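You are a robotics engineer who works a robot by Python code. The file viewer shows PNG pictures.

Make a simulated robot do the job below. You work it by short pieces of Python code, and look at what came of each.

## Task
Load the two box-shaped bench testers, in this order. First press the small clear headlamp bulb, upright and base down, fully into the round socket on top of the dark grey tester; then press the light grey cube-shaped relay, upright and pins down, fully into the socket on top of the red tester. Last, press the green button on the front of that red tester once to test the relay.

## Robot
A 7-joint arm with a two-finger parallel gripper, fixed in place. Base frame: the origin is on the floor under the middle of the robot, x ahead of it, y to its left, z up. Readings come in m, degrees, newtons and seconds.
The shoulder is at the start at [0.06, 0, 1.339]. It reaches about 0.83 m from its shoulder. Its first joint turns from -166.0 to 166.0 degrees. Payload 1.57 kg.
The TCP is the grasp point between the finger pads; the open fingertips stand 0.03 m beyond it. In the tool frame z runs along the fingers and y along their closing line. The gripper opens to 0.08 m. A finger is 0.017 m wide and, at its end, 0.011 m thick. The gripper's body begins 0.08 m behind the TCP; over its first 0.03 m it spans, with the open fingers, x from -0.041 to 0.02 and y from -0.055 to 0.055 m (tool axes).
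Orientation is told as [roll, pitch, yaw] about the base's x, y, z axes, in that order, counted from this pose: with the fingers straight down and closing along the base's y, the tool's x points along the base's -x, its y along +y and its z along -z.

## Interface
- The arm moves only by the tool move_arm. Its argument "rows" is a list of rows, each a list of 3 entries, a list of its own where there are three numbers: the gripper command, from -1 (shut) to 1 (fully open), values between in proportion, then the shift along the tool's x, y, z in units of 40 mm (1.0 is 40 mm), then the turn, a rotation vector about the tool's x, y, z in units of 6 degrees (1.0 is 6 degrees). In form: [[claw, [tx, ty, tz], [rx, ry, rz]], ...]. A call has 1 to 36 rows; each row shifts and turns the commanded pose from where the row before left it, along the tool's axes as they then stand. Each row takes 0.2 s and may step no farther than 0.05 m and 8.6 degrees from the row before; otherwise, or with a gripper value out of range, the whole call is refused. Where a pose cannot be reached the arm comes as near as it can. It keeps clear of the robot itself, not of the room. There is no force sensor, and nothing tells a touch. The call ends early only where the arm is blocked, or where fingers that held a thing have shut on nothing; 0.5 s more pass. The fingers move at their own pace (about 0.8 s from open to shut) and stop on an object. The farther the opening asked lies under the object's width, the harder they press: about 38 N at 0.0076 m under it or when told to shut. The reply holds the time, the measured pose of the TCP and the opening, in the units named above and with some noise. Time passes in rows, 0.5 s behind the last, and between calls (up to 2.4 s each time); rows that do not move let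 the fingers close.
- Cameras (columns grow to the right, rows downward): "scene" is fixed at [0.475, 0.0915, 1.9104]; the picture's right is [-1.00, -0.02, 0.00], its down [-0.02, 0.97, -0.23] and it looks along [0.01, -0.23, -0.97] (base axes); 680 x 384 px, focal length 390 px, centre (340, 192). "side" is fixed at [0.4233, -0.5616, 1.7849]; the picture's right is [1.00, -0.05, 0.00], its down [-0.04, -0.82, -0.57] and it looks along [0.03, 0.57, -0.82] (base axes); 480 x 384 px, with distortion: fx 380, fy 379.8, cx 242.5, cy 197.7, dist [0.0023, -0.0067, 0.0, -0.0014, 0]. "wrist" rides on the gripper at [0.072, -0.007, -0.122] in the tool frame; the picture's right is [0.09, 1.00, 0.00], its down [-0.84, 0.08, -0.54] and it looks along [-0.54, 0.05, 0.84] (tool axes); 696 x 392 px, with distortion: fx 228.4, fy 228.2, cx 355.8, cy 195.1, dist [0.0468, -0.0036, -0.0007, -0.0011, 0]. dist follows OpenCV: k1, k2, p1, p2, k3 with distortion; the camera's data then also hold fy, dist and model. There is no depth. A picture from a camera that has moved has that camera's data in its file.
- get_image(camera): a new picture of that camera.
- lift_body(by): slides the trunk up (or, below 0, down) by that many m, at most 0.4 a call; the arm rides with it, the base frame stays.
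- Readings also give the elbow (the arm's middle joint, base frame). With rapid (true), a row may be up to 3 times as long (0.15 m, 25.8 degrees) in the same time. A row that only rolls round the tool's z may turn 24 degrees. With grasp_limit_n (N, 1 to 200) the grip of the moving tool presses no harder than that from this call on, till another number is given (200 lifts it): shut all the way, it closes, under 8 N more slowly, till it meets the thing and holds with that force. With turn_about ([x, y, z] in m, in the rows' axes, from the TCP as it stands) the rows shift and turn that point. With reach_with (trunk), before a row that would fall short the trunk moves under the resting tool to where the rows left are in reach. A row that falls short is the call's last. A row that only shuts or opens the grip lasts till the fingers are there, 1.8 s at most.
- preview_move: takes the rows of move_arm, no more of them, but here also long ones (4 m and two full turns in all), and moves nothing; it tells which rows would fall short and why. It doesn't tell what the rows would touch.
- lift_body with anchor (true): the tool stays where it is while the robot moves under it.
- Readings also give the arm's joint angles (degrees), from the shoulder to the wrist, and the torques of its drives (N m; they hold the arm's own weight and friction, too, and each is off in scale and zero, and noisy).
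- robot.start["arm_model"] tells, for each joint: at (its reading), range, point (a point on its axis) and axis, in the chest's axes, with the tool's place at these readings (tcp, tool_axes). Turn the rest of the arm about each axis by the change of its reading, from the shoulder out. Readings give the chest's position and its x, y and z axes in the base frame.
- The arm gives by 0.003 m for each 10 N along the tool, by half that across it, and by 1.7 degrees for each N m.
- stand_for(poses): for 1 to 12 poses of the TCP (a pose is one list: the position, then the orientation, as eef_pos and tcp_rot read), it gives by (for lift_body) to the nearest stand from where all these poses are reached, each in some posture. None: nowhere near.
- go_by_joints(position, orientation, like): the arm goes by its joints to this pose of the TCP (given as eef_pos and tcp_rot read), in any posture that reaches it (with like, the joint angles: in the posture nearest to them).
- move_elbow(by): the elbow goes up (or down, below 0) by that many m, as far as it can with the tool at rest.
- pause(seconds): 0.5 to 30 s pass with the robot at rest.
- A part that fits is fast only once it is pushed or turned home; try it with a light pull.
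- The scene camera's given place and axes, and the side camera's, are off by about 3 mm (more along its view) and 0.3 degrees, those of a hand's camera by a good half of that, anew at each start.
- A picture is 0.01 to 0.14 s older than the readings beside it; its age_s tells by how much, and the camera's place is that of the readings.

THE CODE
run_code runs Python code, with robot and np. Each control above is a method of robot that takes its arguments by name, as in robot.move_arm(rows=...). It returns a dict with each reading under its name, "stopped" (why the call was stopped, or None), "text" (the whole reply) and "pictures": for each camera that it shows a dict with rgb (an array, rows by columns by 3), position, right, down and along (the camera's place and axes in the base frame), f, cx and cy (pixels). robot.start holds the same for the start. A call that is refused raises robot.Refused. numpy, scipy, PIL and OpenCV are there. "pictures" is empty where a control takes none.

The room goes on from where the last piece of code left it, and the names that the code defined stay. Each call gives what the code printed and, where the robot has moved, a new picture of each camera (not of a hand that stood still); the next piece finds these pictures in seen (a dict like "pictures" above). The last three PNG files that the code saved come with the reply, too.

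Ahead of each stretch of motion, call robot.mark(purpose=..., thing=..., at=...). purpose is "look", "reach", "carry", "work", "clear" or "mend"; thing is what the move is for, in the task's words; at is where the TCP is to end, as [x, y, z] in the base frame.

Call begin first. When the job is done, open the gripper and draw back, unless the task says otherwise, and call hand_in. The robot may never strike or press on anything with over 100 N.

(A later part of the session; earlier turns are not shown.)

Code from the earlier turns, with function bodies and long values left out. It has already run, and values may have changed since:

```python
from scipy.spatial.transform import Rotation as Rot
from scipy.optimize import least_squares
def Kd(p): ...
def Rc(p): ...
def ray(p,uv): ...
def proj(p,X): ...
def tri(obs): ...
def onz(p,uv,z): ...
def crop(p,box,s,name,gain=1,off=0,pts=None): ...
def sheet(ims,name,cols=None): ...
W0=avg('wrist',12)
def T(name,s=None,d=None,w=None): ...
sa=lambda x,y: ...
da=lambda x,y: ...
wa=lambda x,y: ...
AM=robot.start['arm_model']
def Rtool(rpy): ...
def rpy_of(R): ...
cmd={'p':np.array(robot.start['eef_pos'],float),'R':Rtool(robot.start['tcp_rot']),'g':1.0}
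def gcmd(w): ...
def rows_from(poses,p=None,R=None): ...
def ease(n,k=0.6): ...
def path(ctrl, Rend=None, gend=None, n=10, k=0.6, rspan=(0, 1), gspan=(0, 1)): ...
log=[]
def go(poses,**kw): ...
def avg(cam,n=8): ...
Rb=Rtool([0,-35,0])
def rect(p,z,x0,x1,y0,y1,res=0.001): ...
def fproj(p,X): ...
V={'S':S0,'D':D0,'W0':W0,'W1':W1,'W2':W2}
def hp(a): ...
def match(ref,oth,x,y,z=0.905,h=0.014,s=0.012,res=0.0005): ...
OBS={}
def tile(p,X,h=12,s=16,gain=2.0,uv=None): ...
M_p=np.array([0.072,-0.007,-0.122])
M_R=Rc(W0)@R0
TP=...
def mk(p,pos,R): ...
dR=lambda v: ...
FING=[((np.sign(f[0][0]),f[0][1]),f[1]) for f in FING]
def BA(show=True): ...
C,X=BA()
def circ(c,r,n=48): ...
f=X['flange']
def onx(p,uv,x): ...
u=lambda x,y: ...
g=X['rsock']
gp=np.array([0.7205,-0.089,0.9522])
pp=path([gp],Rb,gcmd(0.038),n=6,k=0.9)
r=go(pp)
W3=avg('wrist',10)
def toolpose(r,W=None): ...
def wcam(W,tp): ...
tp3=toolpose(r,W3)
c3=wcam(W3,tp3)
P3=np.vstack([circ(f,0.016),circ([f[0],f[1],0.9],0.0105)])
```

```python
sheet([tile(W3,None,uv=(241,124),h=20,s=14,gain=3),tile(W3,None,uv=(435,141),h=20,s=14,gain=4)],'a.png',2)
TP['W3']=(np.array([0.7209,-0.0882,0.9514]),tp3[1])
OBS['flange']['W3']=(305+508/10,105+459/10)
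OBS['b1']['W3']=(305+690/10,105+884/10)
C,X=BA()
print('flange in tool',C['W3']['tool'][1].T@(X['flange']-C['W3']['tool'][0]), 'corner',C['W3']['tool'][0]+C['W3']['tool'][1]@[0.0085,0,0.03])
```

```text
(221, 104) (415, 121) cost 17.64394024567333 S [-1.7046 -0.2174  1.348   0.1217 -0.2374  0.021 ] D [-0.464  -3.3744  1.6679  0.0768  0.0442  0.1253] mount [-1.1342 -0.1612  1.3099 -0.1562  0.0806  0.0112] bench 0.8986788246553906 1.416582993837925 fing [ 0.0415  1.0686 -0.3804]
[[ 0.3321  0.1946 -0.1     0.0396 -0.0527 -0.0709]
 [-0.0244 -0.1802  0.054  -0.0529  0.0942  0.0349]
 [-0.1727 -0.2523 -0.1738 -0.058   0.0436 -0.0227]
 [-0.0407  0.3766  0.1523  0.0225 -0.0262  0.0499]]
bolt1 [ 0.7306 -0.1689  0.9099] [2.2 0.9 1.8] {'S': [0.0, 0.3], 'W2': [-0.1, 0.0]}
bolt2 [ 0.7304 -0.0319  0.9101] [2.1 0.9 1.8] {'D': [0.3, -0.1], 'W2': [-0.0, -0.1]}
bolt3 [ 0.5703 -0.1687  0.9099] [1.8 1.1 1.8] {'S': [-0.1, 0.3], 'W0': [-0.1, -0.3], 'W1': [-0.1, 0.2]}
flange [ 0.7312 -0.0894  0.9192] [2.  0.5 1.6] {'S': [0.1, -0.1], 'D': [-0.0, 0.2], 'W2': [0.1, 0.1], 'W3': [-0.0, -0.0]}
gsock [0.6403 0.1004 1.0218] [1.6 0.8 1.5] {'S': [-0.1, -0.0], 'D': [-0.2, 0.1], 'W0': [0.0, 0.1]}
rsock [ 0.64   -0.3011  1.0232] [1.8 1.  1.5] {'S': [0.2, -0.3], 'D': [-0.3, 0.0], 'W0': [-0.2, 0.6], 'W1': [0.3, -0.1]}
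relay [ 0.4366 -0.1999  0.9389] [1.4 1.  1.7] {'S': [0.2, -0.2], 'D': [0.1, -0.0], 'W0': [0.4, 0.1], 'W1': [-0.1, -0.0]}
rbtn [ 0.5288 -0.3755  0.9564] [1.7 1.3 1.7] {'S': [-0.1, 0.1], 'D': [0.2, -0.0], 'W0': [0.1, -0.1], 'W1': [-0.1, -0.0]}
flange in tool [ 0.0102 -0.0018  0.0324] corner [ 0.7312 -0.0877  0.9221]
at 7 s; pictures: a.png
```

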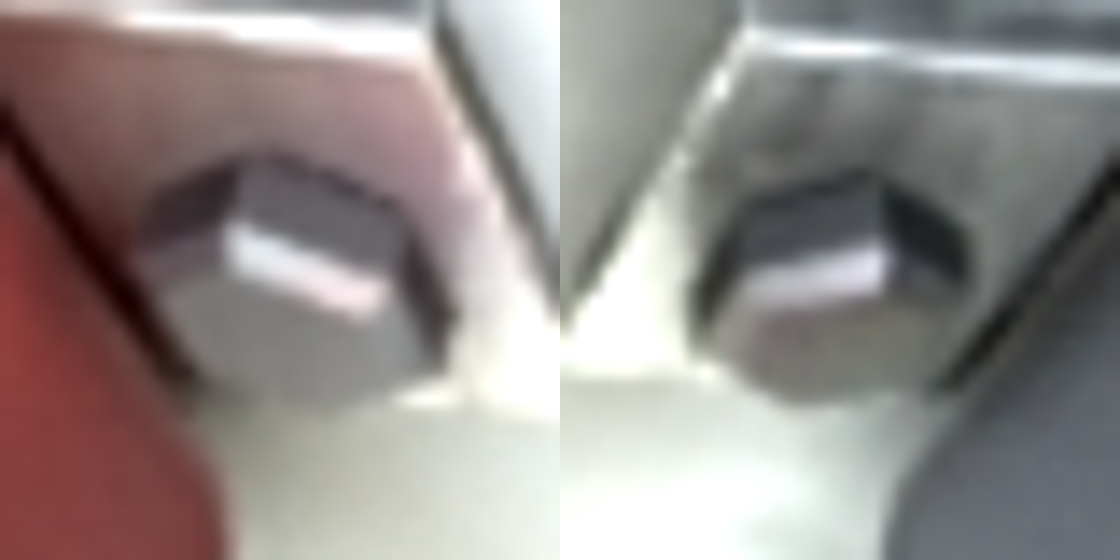

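```python
OBS['bolt1']['W3']=(221+285/14,104+340/14);OBS['bolt2']['W3']=(415+(838-560)/14,121+345/14)
C,X=BA()
print('flange in tool',C['W3']['tool'][1].T@(X['flange']-C['W3']['tool'][0]), 'corner',C['W3']['tool'][0]+C['W3']['tool'][1]@[0.0085,0,0.03])
gp2=gp+[0.0003,-0.0014,0]
r=go([(gp2,Rb,gcmd(0.03)),(gp2,Rb,-1)],grasp_limit_n=15)
W4=avg('wrist',8)
crop(W4,(305,105,405,205),10,'a.png',2)
```

```text
cost 18.352026949315064 S [-1.6762 -0.2086  1.0797  0.1172 -0.252   0.0097] D [-0.6246 -3.2124  1.3994  0.0732  0.0448  0.1127] mount [-1.1743 -0.1386  1.3129 -0.1696  0.0895 -0.0075] bench 0.8988334765217898 1.2904090962440975 fing [ 0.0399  1.0654 -0.3758]
[[ 0.3172  0.183  -0.1026  0.0362 -0.0553 -0.0676]
 [-0.0284 -0.1886  0.0667 -0.0588  0.0932  0.035 ]
 [-0.2915 -0.3038 -0.1679 -0.0839  0.0458 -0.0079]
 [ 0.0947  0.4501  0.148   0.0646 -0.0204  0.0289]]
bolt1 [ 0.7303 -0.169   0.9101] [1.7 0.8 1.4] {'S': [-0.0, 0.2], 'W2': [-0.2, 0.0], 'W3': [0.1, -0.0]}
bolt2 [ 0.73   -0.0321  0.9101] [1.7 0.8 1.4] {'D': [0.3, -0.1], 'W2': [-0.1, -0.3], 'W3': [0.0, 0.1]}
bolt3 [ 0.5701 -0.1687  0.9099] [1.5 1.  1.5] {'S': [-0.1, 0.3], 'W0': [-0.1, -0.3], 'W1': [-0.1, 0.2]}
flange [ 0.7308 -0.0894  0.9195] [1.7 0.5 1.3] {'S': [0.1, -0.1], 'D': [-0.0, 0.1], 'W2': [0.2, 0.2], 'W3': [-0.1, -0.1]}
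gsock [0.64   0.1003 1.0219] [1.4 0.8 1.5] {'S': [-0.1, -0.0], 'D': [-0.2, 0.1], 'W0': [0.0, 0.1]}
rsock [ 0.6397 -0.301   1.0233] [1.6 0.9 1.4] {'S': [0.2, -0.3], 'D': [-0.3, 0.0], 'W0': [-0.2, 0.6], 'W1': [0.3, -0.1]}
relay [ 0.4364 -0.1998  0.939 ] [1.3 1.  1.6] {'S': [0.1, -0.2], 'D': [0.1, -0.0], 'W0': [0.4, 0.1], 'W1': [-0.2, -0.0]}
rbtn [ 0.5285 -0.3754  0.9566] [1.5 1.1 1.6] {'S': [-0.1, 0.1], 'D': [0.2, -0.0], 'W0': [0.1, -0.1], 'W1': [-0.1, -0.0]}
flange in tool [ 0.0104 -0.0018  0.0319] corner [ 0.7313 -0.0876  0.9221]
t: 8.6
eef_pos: [0.7194, -0.0874, 0.9513]
tcp_rot: [0.3, -35.2, -0.3]
finger_gap: 0.0127
joint angles: [41.0, 79.2, -89.3, 62.2, -115.0, 53.4, -152.7]
joint torques: [-0.98, 13.47, 5.04, 0.59, -0.36, -0.45, 0.02]
elbow: [0.299, -0.1709, 1.163]
joints allow a turn about the tool's z of: [350.0, -20.0]
trunk travel left (down, up): [-0.594, 0.396]
chest position: [0.0, 0.0004, 1.2196]
chest axes: [[1.0, 0.0, 0.0], [0.0, 1.0, 0.0], [0.0, 0.0, 1.0]]
stopped None cmd [ 0.7208 -0.0904  0.9522] [  0. -35.   0.] err mm [-1.4  3.  -0.9]
at 9 s; pictures: scene, wrist, side, a.png
```

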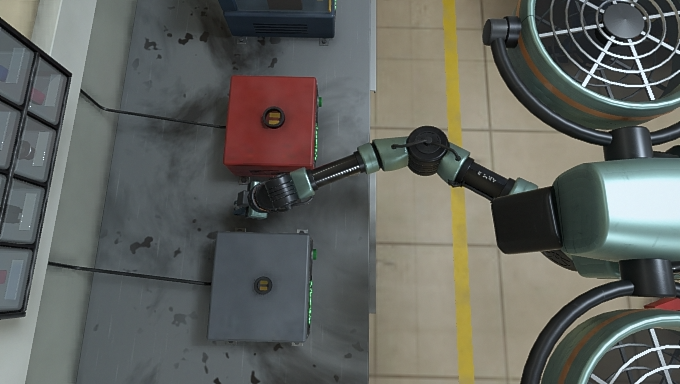

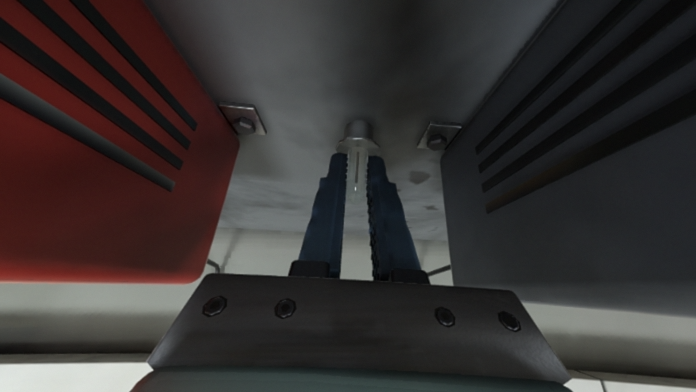

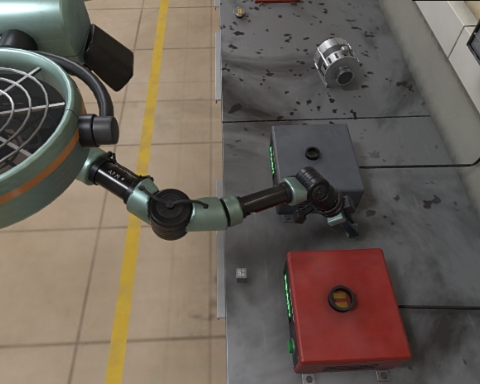

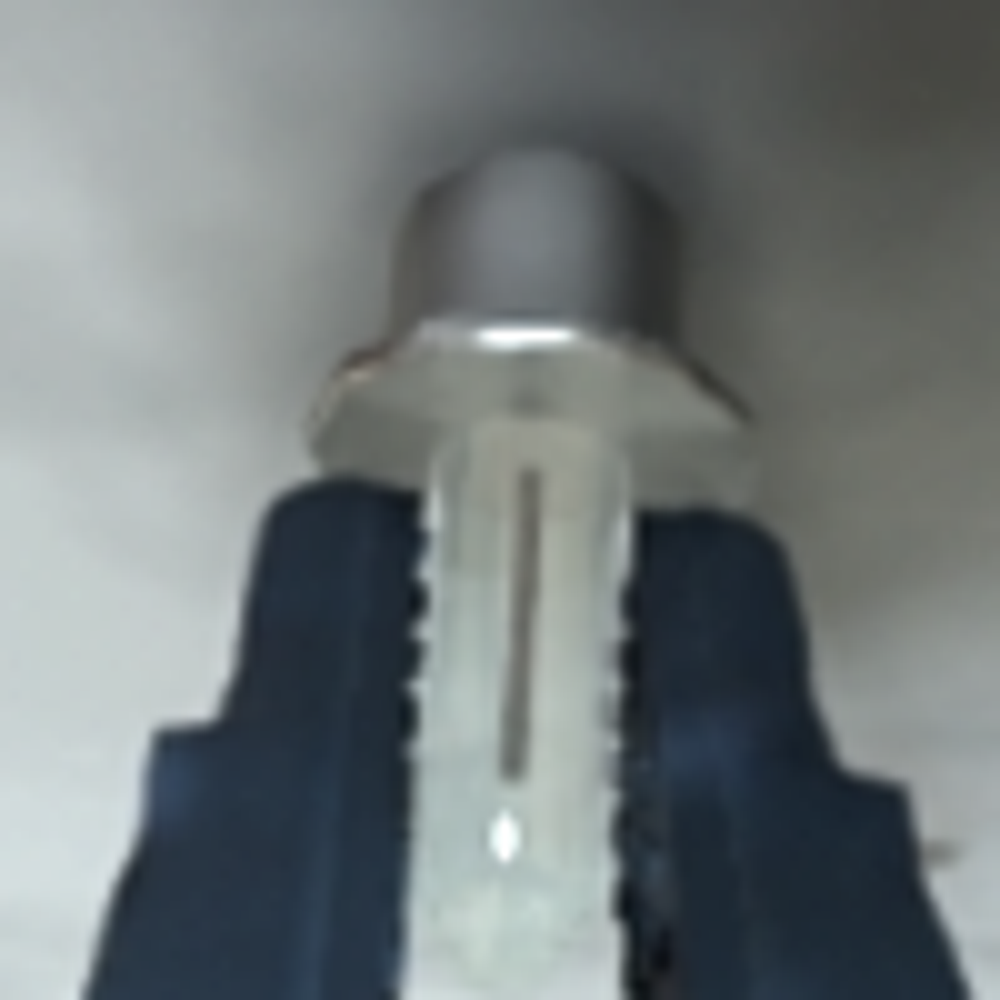

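```python
hv=np.array([0.6298,0.0998,1.090])
pp=path([[0.715,-0.092,1.12],[0.70,-0.09,1.15],[0.632,0.095,1.16],hv],n=13,k=0.8)
for p,_,_ in pp:print(p+[0.0102,0,-0.053])
pv=robot.preview_move(rows=rows_from(pp))['text'];print(pv)
assert 'every row' in pv and all(p[2]-0.053>1.03 for p,_,_ in pp if p[1]>-0.055)
robot.mark(purpose='carry',thing='headlamp bulb',at=[0.6298,0.0998,1.064])
r=go(pp)
W5=avg('wrist',10);S5=avg('scene',8);D5=avg('side',8)
tp5=toolpose(r,W5);c5=wcam(W5,tp5)
g=X['gsock'];P3=np.vstack([circ(g,0.02),circ(g,0.0135),circ([g[0],g[1],1.009],0.02)])
crop(c5,(305,75,405,175),10,'a.png',2,pts=fproj(c5,P3))
sheet([crop(S5,(243,260,303,310),10,None,2),crop(D5,(283,120,343,170),10,None,2.3)],'b.png')
```

```text
[ 0.7306 -0.0905  0.9098]
[ 0.7298 -0.0906  0.9293]
[ 0.7282 -0.0902  0.9559]
[ 0.7252 -0.0882  0.988 ]
[ 0.7194 -0.0812  1.0231]
[ 0.7088 -0.0632  1.0554]
[ 0.6941 -0.033   1.0757]
[0.6789 0.0017 1.0833]
[0.6652 0.0353 1.0824]
[0.6536 0.0645 1.075 ]
[0.6452 0.0863 1.0624]
[0.6409 0.0975 1.0473]
[0.64   0.0998 1.037 ]
every row is in reach
t: 11.7
eef_pos: [0.6294, 0.1002, 1.09]
tcp_rot: [0.3, -35.2, -0.3]
finger_gap: 0.0126
joint angles: [34.2, 96.1, -86.2, 93.3, -114.3, 76.0, -117.3]
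joint torques: [-0.35, 11.33, 5.98, -0.98, -0.59, -0.23, -0.09]
elbow: [0.3246, -0.1385, 1.2534]
joints allow a turn about the tool's z of: [320.0, -60.0]
trunk travel left (down, up): [-0.594, 0.396]
chest position: [0.0, 0.0004, 1.2193]
chest axes: [[1.0, 0.0, 0.0], [0.0, 1.0, 0.0], [0.0, 0.0, 1.0]]
stopped None cmd [0.6298 0.0998 1.09  ] [  0. -35.   0.] err mm [-0.4  0.4  0. ]
pose estimates [[0.6298 0.0998 1.09  ]
 [0.6294 0.1002 1.09  ]
 [0.6307 0.1016 1.0896]] [array([  0.3, -35.2,  -0.3]), array([  0.2853, -35.0622,  -0.3147])]
at 12 s; pictures: scene, wrist, side, a.png, b.png
```

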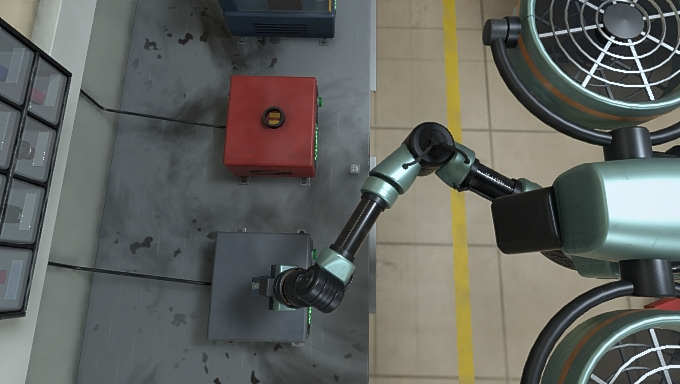

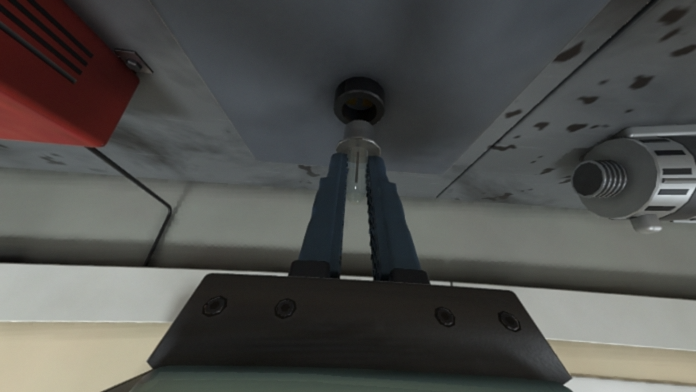

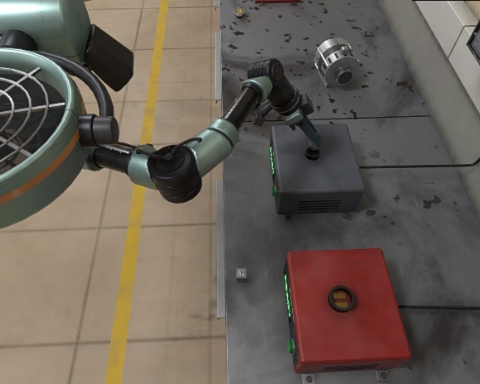

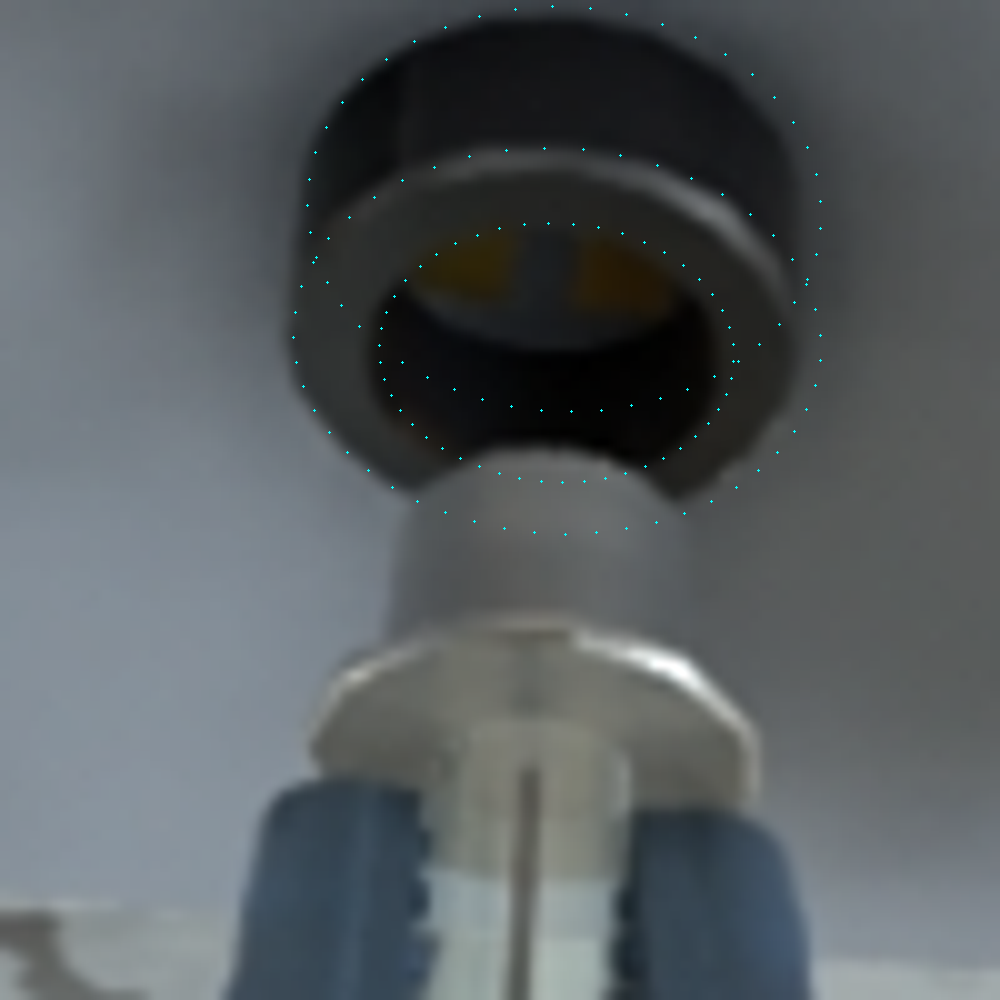

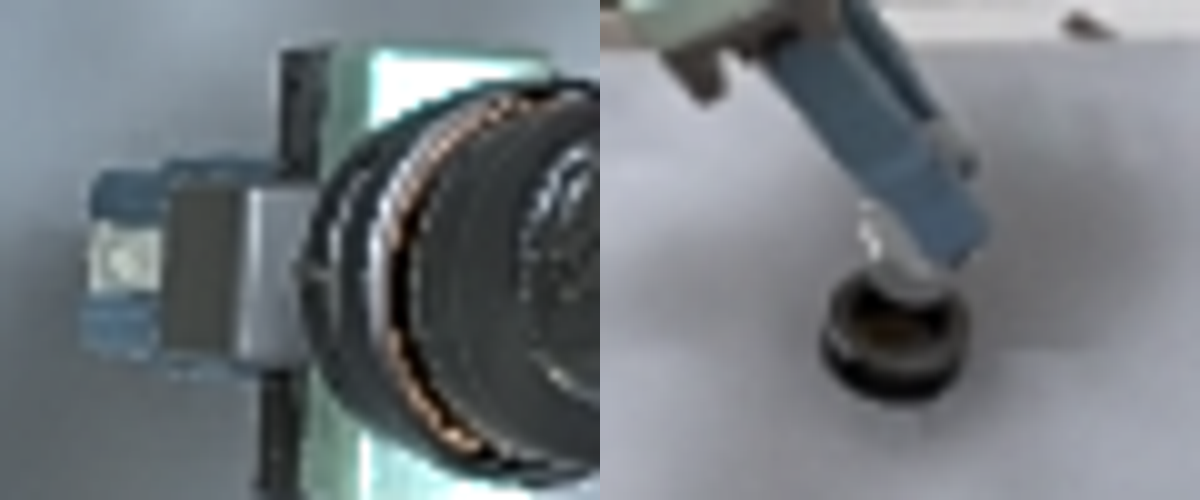

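```python
def fitcirc(c,uvs,z):
    Q=np.array([onz(c,u,z) for u in uvs])[:,:2]
    s=least_squares(lambda x:np.linalg.norm(Q-x[:2],axis=1)-x[2],np.r_[Q.mean(0),0.015]);return np.r_[s.x[:2],z],s.x[2],s.fun*1000
u=lambda x,y:(305+x/10,75+y/10)
ci,ri,e=fitcirc(c5,[u(366,345),u(718,365),u(545,226),u(400,282),u(690,290),u(440,452),u(660,455),u(385,405),u(705,410)],g[2]);print(ci,ri,e)
V['W5']=W5;TP['W5']=(np.array([0.63,0.1005,1.0898]),tp5[1])
OBS['gsock']['W5']=fproj(c5,ci)[0]
for n in ('b9','b10','b11','b20','b21','b3','b4'):
    if n in OBS:
        sc,d,uv=match(C['S'],c5,X[n][0],X[n][1],z=X[n][2],s=0.008);print(n,sc,d,uv)
        if sc>0.8:OBS[n]['W5']=uv
C,X=BA()
p5,R5=C['W5']['tool']
fl_t=C['W3']['tool'][1].T@(X['flange']-C['W3']['tool'][0])
d3=np.linalg.norm(fl_t-C['T']['position'])
o,v=ray(C['T'],(305+533/10,75+770/10));fl_t=o+v*d3
print('flange tool',fl_t,'world',p5+R5@fl_t,'sock',X['gsock'])
fw=p5+R5@fl_t
P3=np.vstack([circ(X['gsock'],0.0195),circ(fw,0.0155),circ(fw-[0,0,0.0205],0.0105)])
sheet([crop(mk(D5,C['D']['position'],Rc(C['D'])),(295,130,331,166),20,None,2.3,pts=fproj(C['D'],P3)),crop(C['W5'],(320,75,400,165),8,None,2,pts=fproj(C['W5'],P3))],'b.png')
```

```text
[0.6404 0.0994 1.0219] 0.013357292886088206 [ 0.2303 -0.0661  0.1137 -0.2197 -0.0723 -0.2135  0.1237  0.0767  0.0272]
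b10 0.28804964 [-0.0015 -0.0015] [463.4733 126.2647]
b11 0.17723118 [0.0065 0.0035] [481.5886 129.3207]
b20 0.22258928 [-0.007 -0.004] [534.8831  36.9033]
b3 0.8413404 [ 0.001  -0.0005] [305.1151 168.0418]
b4 0.9056058 [ 0.    -0.001] [312.7533 174.0091]
cost 18.75003002818919 S [-1.6485 -0.423   1.1121  0.122  -0.2554  0.0052] D [-0.6862 -3.1993  1.4577  0.074   0.0423  0.1068] mount [-1.1162 -0.0925  1.2037 -0.1646  0.1072 -0.0122] bench 0.8990238647549854 1.203987602351316 fing [ 0.0452  1.0839 -0.4017]
[[ 0.3599  0.1377 -0.1084  0.0405 -0.0532 -0.0651]
 [-0.0179 -0.1918  0.0657 -0.0584  0.093   0.0387]
 [-0.2707 -0.3417 -0.1352 -0.0872  0.0404 -0.011 ]
 [ 0.1257  0.3828  0.2015  0.0631 -0.025   0.0268]
 [-0.0973  0.1475 -0.0792  0.0044  0.0057 -0.0096]]
bolt1 [ 0.7302 -0.169   0.9102] [1.7 0.8 1.3] {'S': [-0.0, 0.3], 'W2': [-0.2, 0.1], 'W3': [0.1, -0.0]}
bolt2 [ 0.73   -0.0322  0.9102] [1.7 0.7 1.4] {'D': [0.3, -0.1], 'W2': [-0.1, -0.3], 'W3': [0.0, 0.1]}
bolt3 [ 0.5701 -0.1688  0.9101] [1.5 0.9 1.4] {'S': [-0.1, 0.3], 'W0': [-0.1, -0.3], 'W1': [-0.1, 0.2]}
flange [ 0.7307 -0.0895  0.9196] [1.6 0.5 1.3] {'S': [0.1, -0.0], 'D': [-0.0, 0.1], 'W2': [0.2, 0.2], 'W3': [-0.1, -0.1]}
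gsock [0.64   0.1    1.0223] [1.3 0.5 1.2] {'S': [-0.1, -0.1], 'D': [-0.1, 0.1], 'W0': [-0.0, 0.1], 'W5': [0.0, -0.0]}
rsock [ 0.6396 -0.3011  1.0235] [1.5 0.9 1.3] {'S': [0.2, -0.3], 'D': [-0.3, 0.0], 'W0': [-0.2, 0.6], 'W1': [0.3, -0.1]}
relay [ 0.4363 -0.1999  0.9392] [1.2 0.9 1.5] {'S': [0.2, -0.2], 'D': [0.1, -0.0], 'W0': [0.4, 0.1], 'W1': [-0.2, -0.0]}
rbtn [ 0.5284 -0.3755  0.9568] [1.4 1.1 1.5] {'S': [-0.0, 0.1], 'D': [0.2, -0.0], 'W0': [0.1, -0.1], 'W1': [-0.1, -0.0]}
flange tool [0.0099 0.0001 0.0314] world [0.6399 0.1008 1.0583] sock [0.64   0.1    1.0223]
at 12 s; pictures: b.png
```

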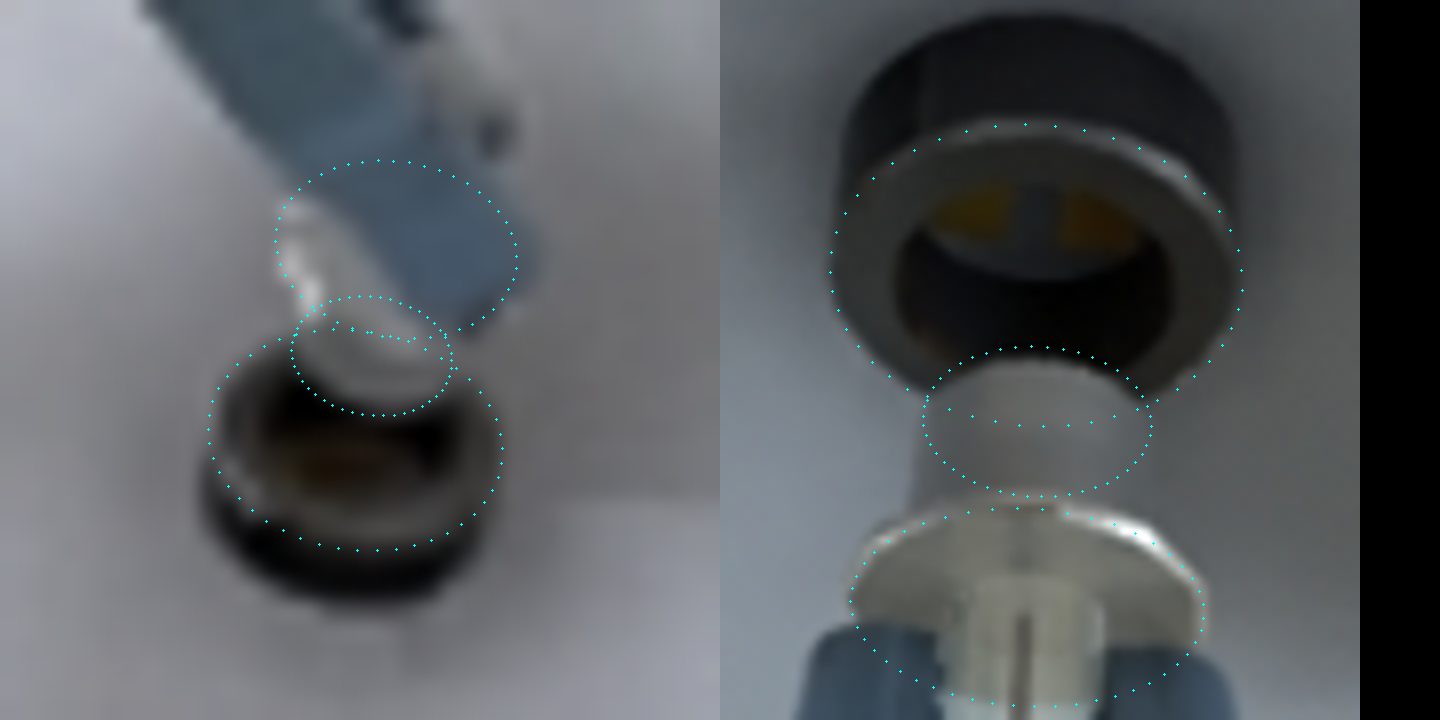

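```python
def FK(q):
    Tm=np.eye(4);ax=[];pt=[]
    for i in range(7):
        a=np.array(AM['axis'][i]);a=a/np.linalg.norm(a);p=np.array(AM['point'][i])
        ax.append(Tm[:3,:3]@a);pt.append(Tm[:3,:3]@p+Tm[:3,3])
        Ri=Rot.from_rotvec(a*np.radians(q[i]-AM['at'][i])).as_matrix();Ti=np.eye(4);Ti[:3,:3]=Ri;Ti[:3,3]=p-Ri@p;Tm=Tm@Ti
    return Tm[:3,:3]@AM['tcp']+Tm[:3,3],Tm[:3,:3]@np.array(AM['tool_axes']).T,np.array(ax),np.array(pt)
def force(r,r0):
    p,R,ax,pt=FK(r['joint angles']);tip=p+R@[0.0085,0,0.03]
    J=np.cross(ax,tip-pt);dt=np.array(r['joint torques'])-np.array(r0['joint torques'])
    F=np.linalg.lstsq(J,dt,rcond=None)[0];print('force on world',F.round(1),'FK',p+[0,0.0004,r['chest position'][2]]);return F
rh=log[-1];force(rh,rh)
tg=np.array([0.6299,0.0992,1.0585])
robot.mark(purpose='work',thing='headlamp bulb into the dark grey tester socket',at=tg.tolist())
pp=path([[tg[0],tg[1],1.08],[tg[0],tg[1],1.07],tg],n=8,k=0.8)
r=go(pp);force(r,rh)
W6=avg('wrist',8);D6=avg('side',8)
sheet([crop(W5,(315,95,400,200),8,None,2),crop(W6,(315,95,400,200),8,None,2)],'a.png')
crop(D6,(255,120,343,200),10,'b.png',2.3)
```

```text
force on world [0. 0. 0.] FK [0.6304 0.1004 1.0901]
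t: 13.6
eef_pos: [0.6303, 0.0985, 1.061]
tcp_rot: [0.3, -35.5, -0.2]
finger_gap: 0.0126
joint angles: [34.6, 93.0, -88.4, 94.5, -118.4, 74.2, -115.8]
joint torques: [-0.69, 8.25, 4.09, -0.06, 0.19, 0.1, 0.06]
elbow: [0.3224, -0.1449, 1.2349]
joints allow a turn about the tool's z of: [320.0, -60.0]
trunk travel left (down, up): [-0.594, 0.396]
chest position: [-0.0004, 0.0003, 1.2194]
chest axes: [[1.0, 0.0, 0.0005], [0.0, 1.0, 0.0001], [-0.0005, -0.0001, 1.0]]
stopped None cmd [0.6299 0.0992 1.0585] [  0. -35.   0.] err mm [ 0.4 -0.7  2.5]
force on world [-1.7  0.7 -5.4] FK [0.6307 0.0999 1.0616]
at 14 s; pictures: scene, wrist, side, a.png, b.png
```

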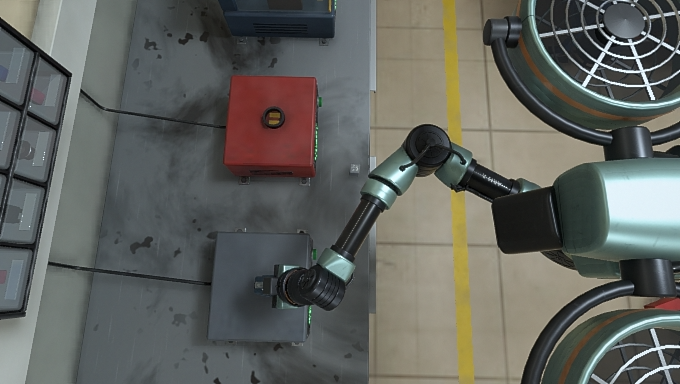

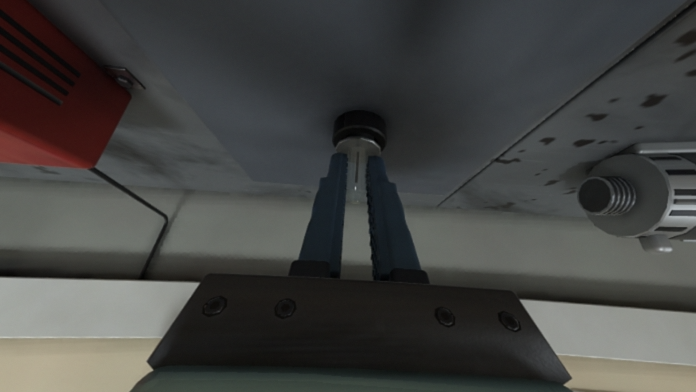

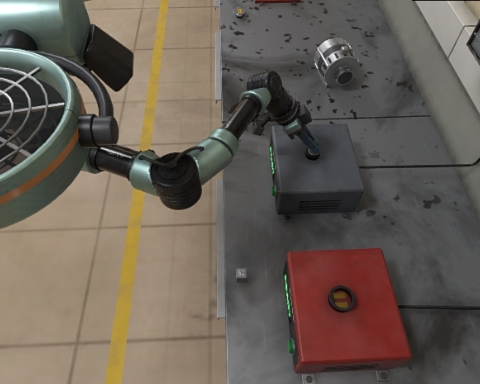

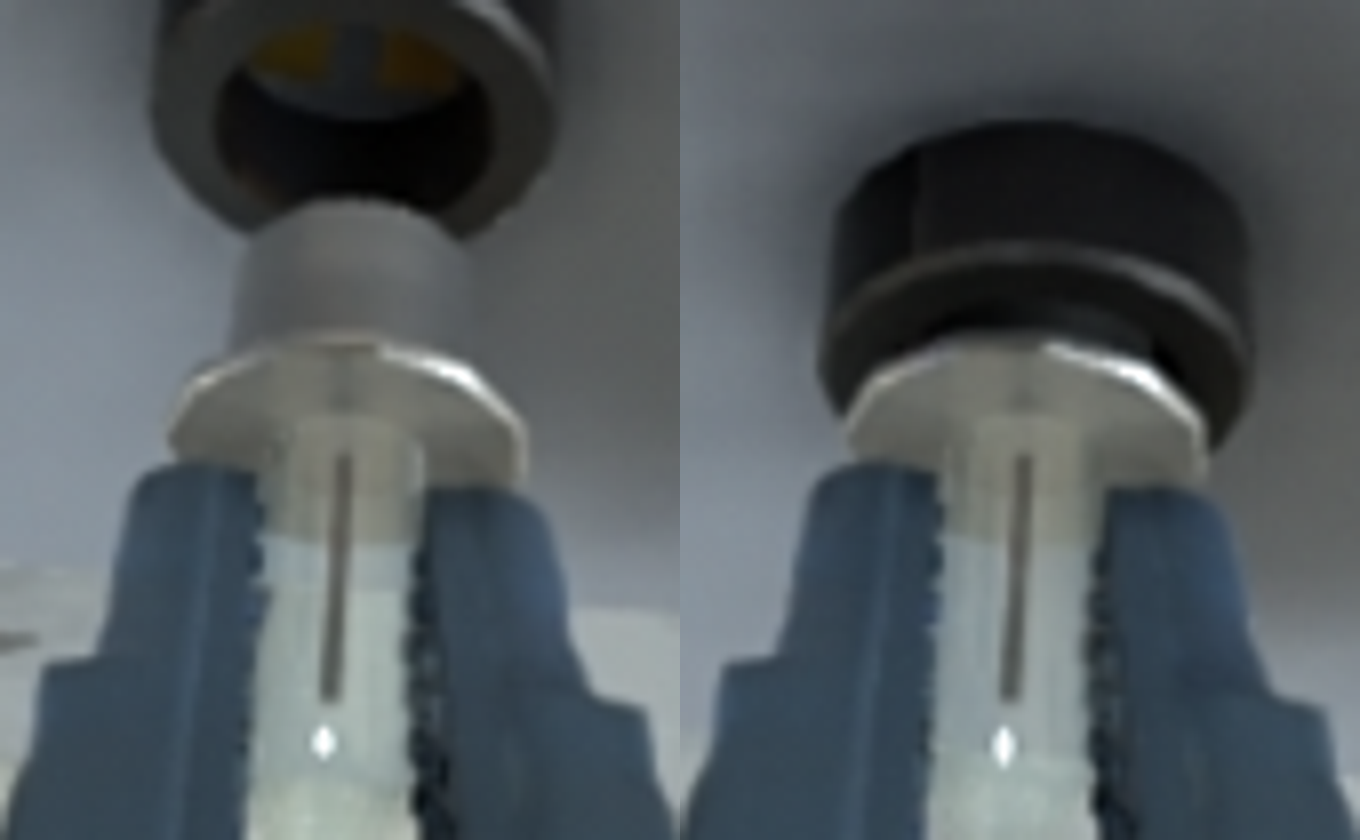

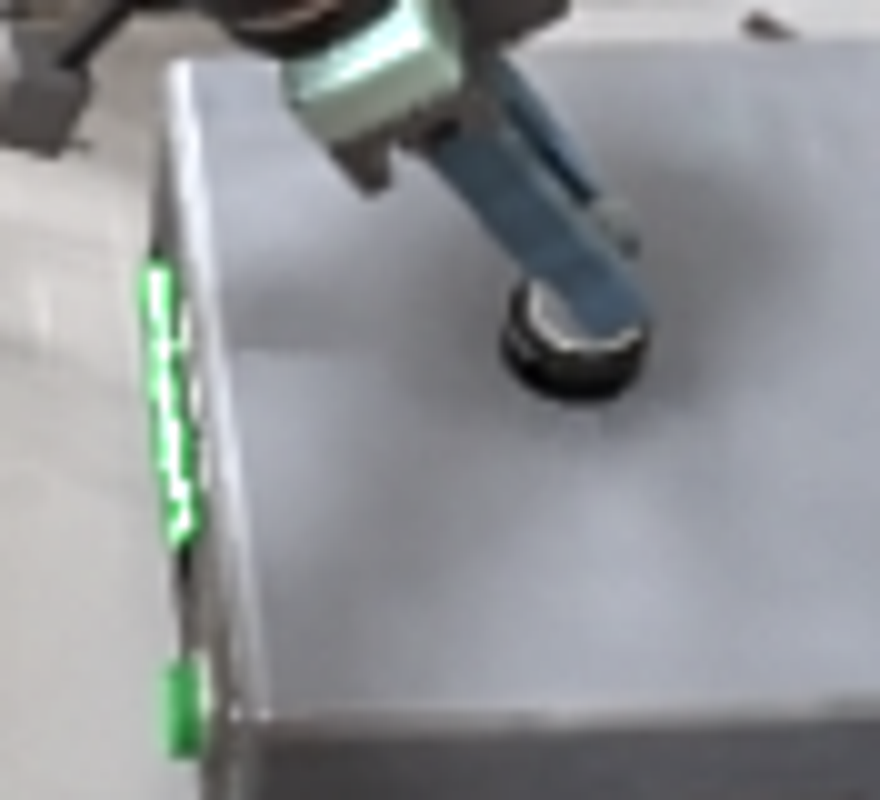

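```python
tg2=tg+[-0.0004,0,-0.007]
robot.mark(purpose='work',thing='headlamp bulb: press fully home',at=[0.630,0.0992,1.060])
r=go(path([tg2],n=4,k=0.6));force(r,rh)
W7=avg('wrist',8)
sheet([crop(W6,(315,95,400,200),8,None,2),crop(W7,(315,95,400,200),8,None,2)],'a.png')
```

```text
t: 14.5
eef_pos: [0.6302, 0.0986, 1.0605]
tcp_rot: [0.2, -36.0, -0.2]
finger_gap: 0.0127
joint angles: [34.6, 92.8, -88.7, 94.7, -119.0, 73.9, -115.4]
joint torques: [-1.04, 3.29, -0.18, 0.38, 1.37, 0.39, 0.06]
elbow: [0.3238, -0.1448, 1.2324]
joints allow a turn about the tool's z of: [320.0, -60.0]
trunk travel left (down, up): [-0.594, 0.396]
chest position: [-0.0022, -0.0004, 1.2187]
chest axes: [[1.0, 0.0, 0.0017], [0.0, 1.0, 0.0003], [-0.0017, -0.0003, 1.0]]
stopped None cmd [0.6295 0.0992 1.0515] [  0. -35.   0.] err mm [ 0.7 -0.6  9. ]
force on world [ -0.8   1.8 -16.8] FK [0.631  0.1005 1.0588]
at 15 s; pictures: scene, wrist, side, a.png
```

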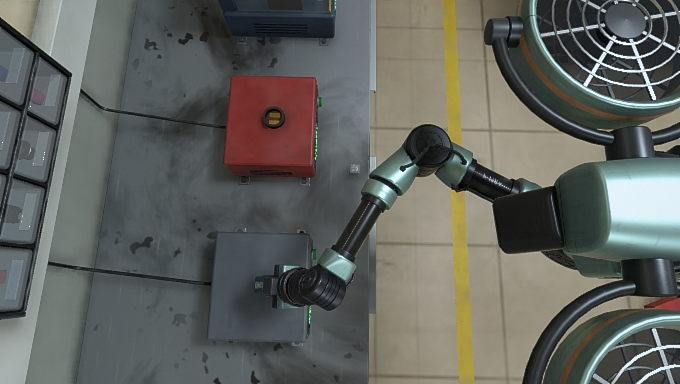

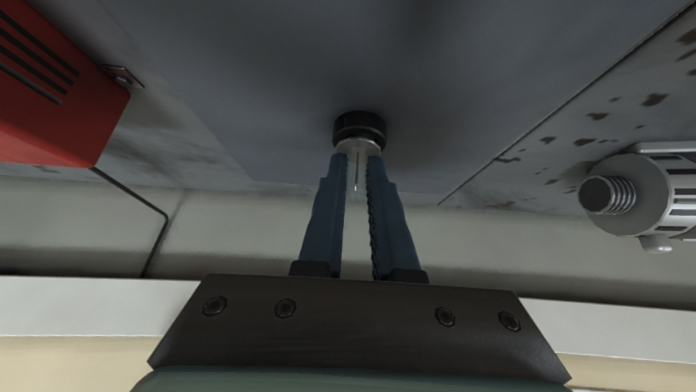

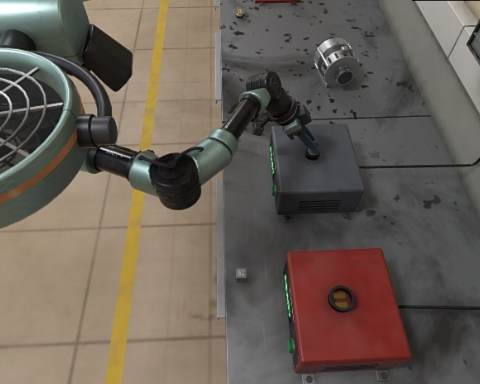

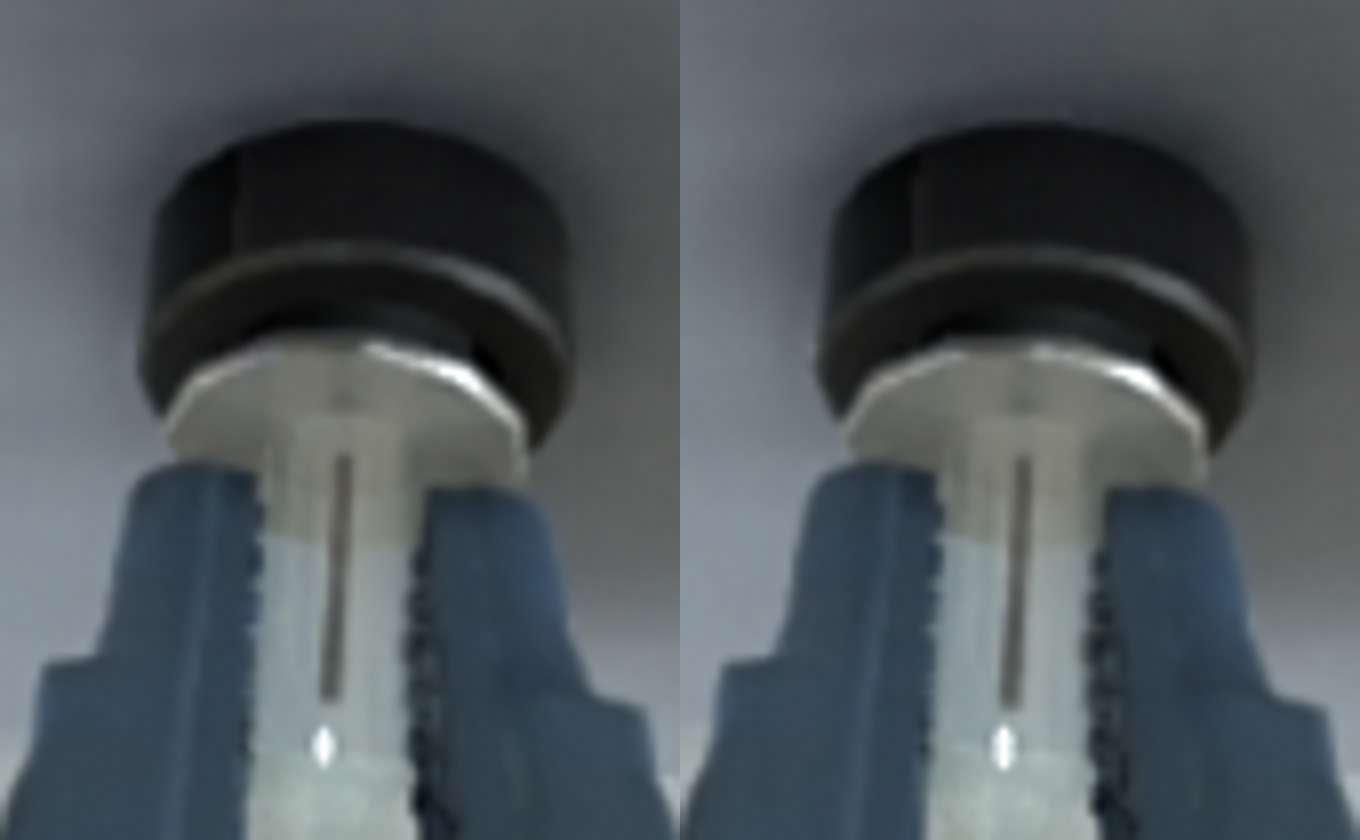

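```python
tg3=np.array([0.6299,0.0992,1.0633])
robot.mark(purpose='work',thing='headlamp bulb: light pull to check the fit',at=[0.630,0.0992,1.061])
r=go(path([tg3],n=4,k=0.8));force(r,rh)
W8=avg('wrist',8)
sheet([crop(W6,(315,95,400,200),8,None,2),crop(W8,(315,95,400,200),8,None,2)],'a.png')
```

```text
t: 15.6
eef_pos: [0.6299, 0.0994, 1.0633]
tcp_rot: [0.1, -35.0, -0.3]
finger_gap: 0.0127
joint angles: [34.4, 93.4, -88.2, 94.1, -117.4, 74.5, -116.1]
joint torques: [-0.87, 11.2, 5.94, -0.81, -0.61, -0.15, -0.05]
elbow: [0.3233, -0.1467, 1.2372]
joints allow a turn about the tool's z of: [320.0, -60.0]
trunk travel left (down, up): [-0.594, 0.396]
chest position: [-0.0002, -0.0003, 1.2184]
chest axes: [[1.0, 0.0, 0.0001], [0.0, 1.0, 0.0], [-0.0001, 0.0, 1.0]]
stopped None cmd [0.6299 0.0992 1.0633] [  0. -35.   0.] err mm [0.  0.2 0. ]
force on world [-0.1  0.6 -0.2] FK [0.6301 0.1004 1.0628]
at 16 s; pictures: scene, wrist, side, a.png
```

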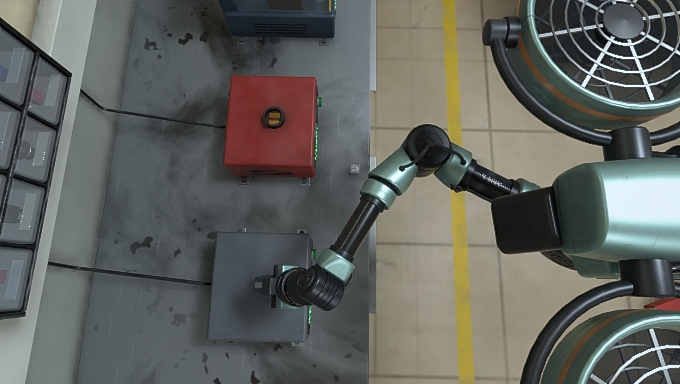

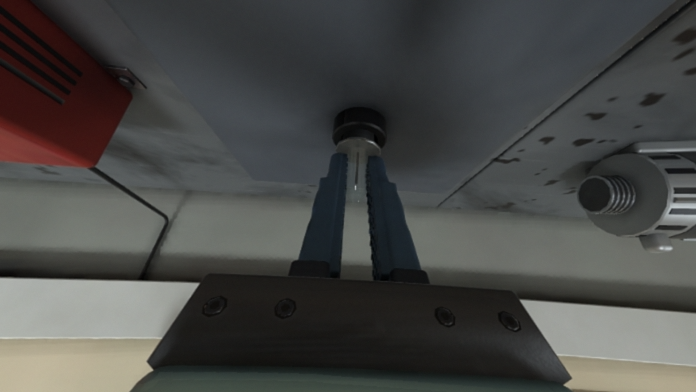

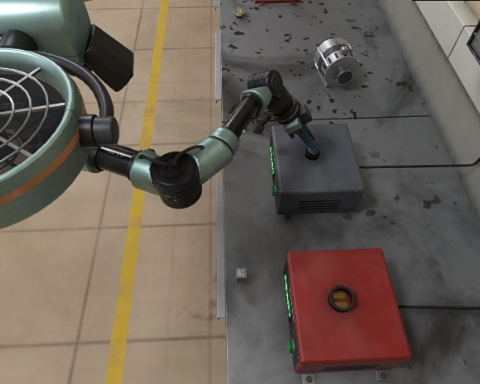

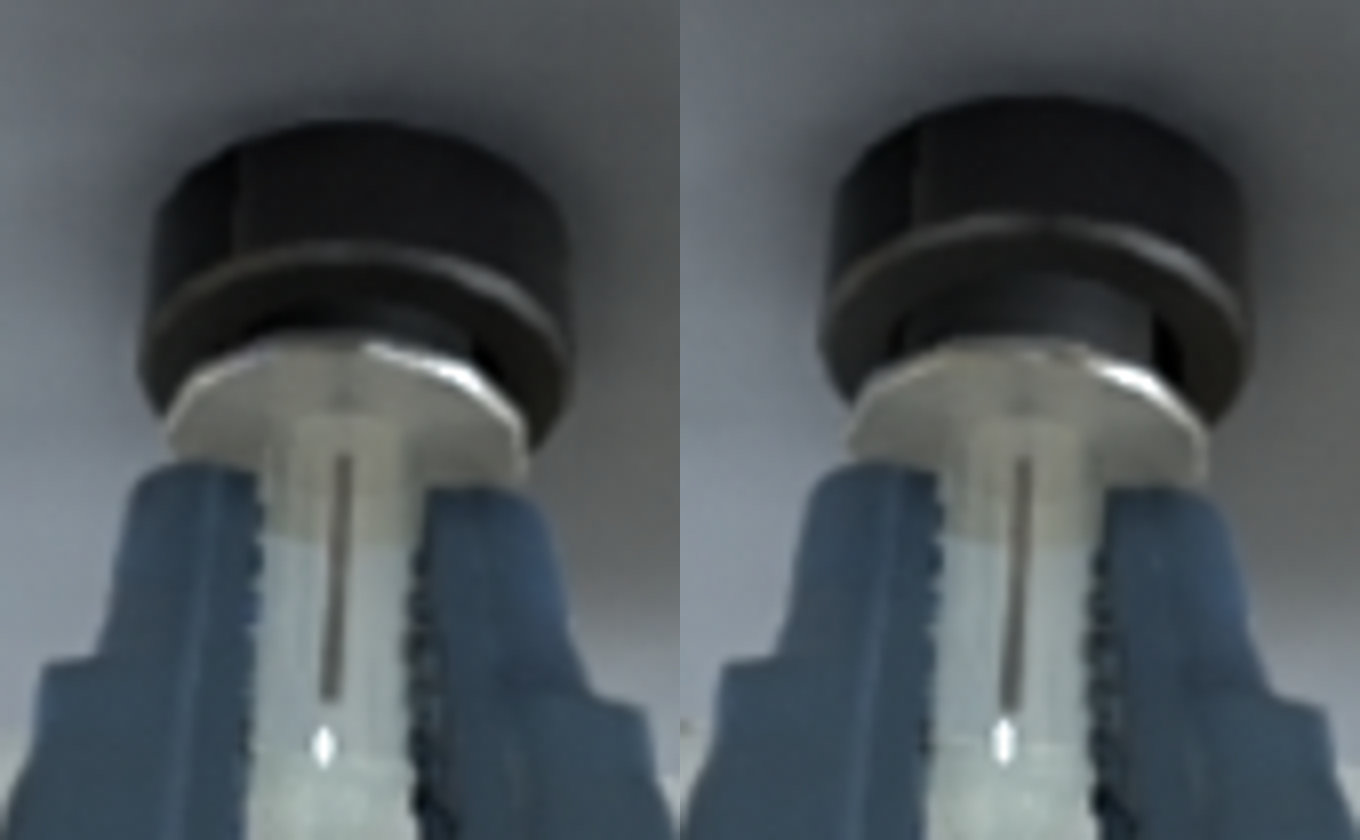

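```python
base_t=fl_t+Rb.T@np.array([0,0,-0.02])
def pressposes(z0,z1,n,xy,R,pivot,degpermm=0.105):
    out=[]
    for s in ease(n,0.5):
        z=z0+(z1-z0)*s;p=np.array([xy[0],xy[1],z]);piv=p+R@pivot
        Q=Rot.from_rotvec(R[:,1]*np.radians(degpermm*(z0-z)*1000)).as_matrix()@R
        out.append((piv-Q@pivot,Q,-1))
    return out
robot.mark(purpose='work',thing='headlamp bulb: lift clear and press home again',at=[0.630,0.0992,1.060])
xy=(0.6299,0.0992)
pp=[(np.array([*xy,z]),Rb,-1) for z in (1.069,1.079,1.086,1.086,1.079,1.070,1.064,1.0605)]+pressposes(1.0605,1.0425,6,xy,Rb,base_t)
print(pp[-1][0],rpy_of(pp[-1][1]))
r=go(pp,grasp_limit_n=20);force(r,rh)
W9=avg('wrist',8)
sheet([crop(W7,(315,95,400,200),8,None,2),crop(W9,(315,95,400,200),8,None,2)],'a.png')
```

```text
[0.6316 0.0992 1.0428] [  0.   -33.11   0.  ]
t: 18.6
eef_pos: [0.6319, 0.0989, 1.0601]
tcp_rot: [0.4, -34.9, -0.2]
finger_gap: 0.0126
joint angles: [34.1, 91.5, -88.1, 93.1, -118.8, 74.3, -117.1]
joint torques: [0.0, -1.94, -5.2, -0.28, 2.47, 1.31, 0.03]
elbow: [0.3266, -0.143, 1.2337]
joints allow a turn about the tool's z of: [320.0, -60.0]
trunk travel left (down, up): [-0.594, 0.396]
chest position: [-0.0031, -0.001, 1.2214]
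chest axes: [[1.0, 0.0, 0.0033], [0.0, 1.0, 0.0005], [-0.0033, -0.0005, 1.0]]
stopped None cmd [0.6316 0.0992 1.0428] [  0.   -33.11   0.  ] err mm [ 0.2989 -0.3    17.3001]
force on world [  0.1   0.4 -29.1] FK [0.6337 0.0998 1.0558]
at 19 s; pictures: scene, wrist, side, a.png
```

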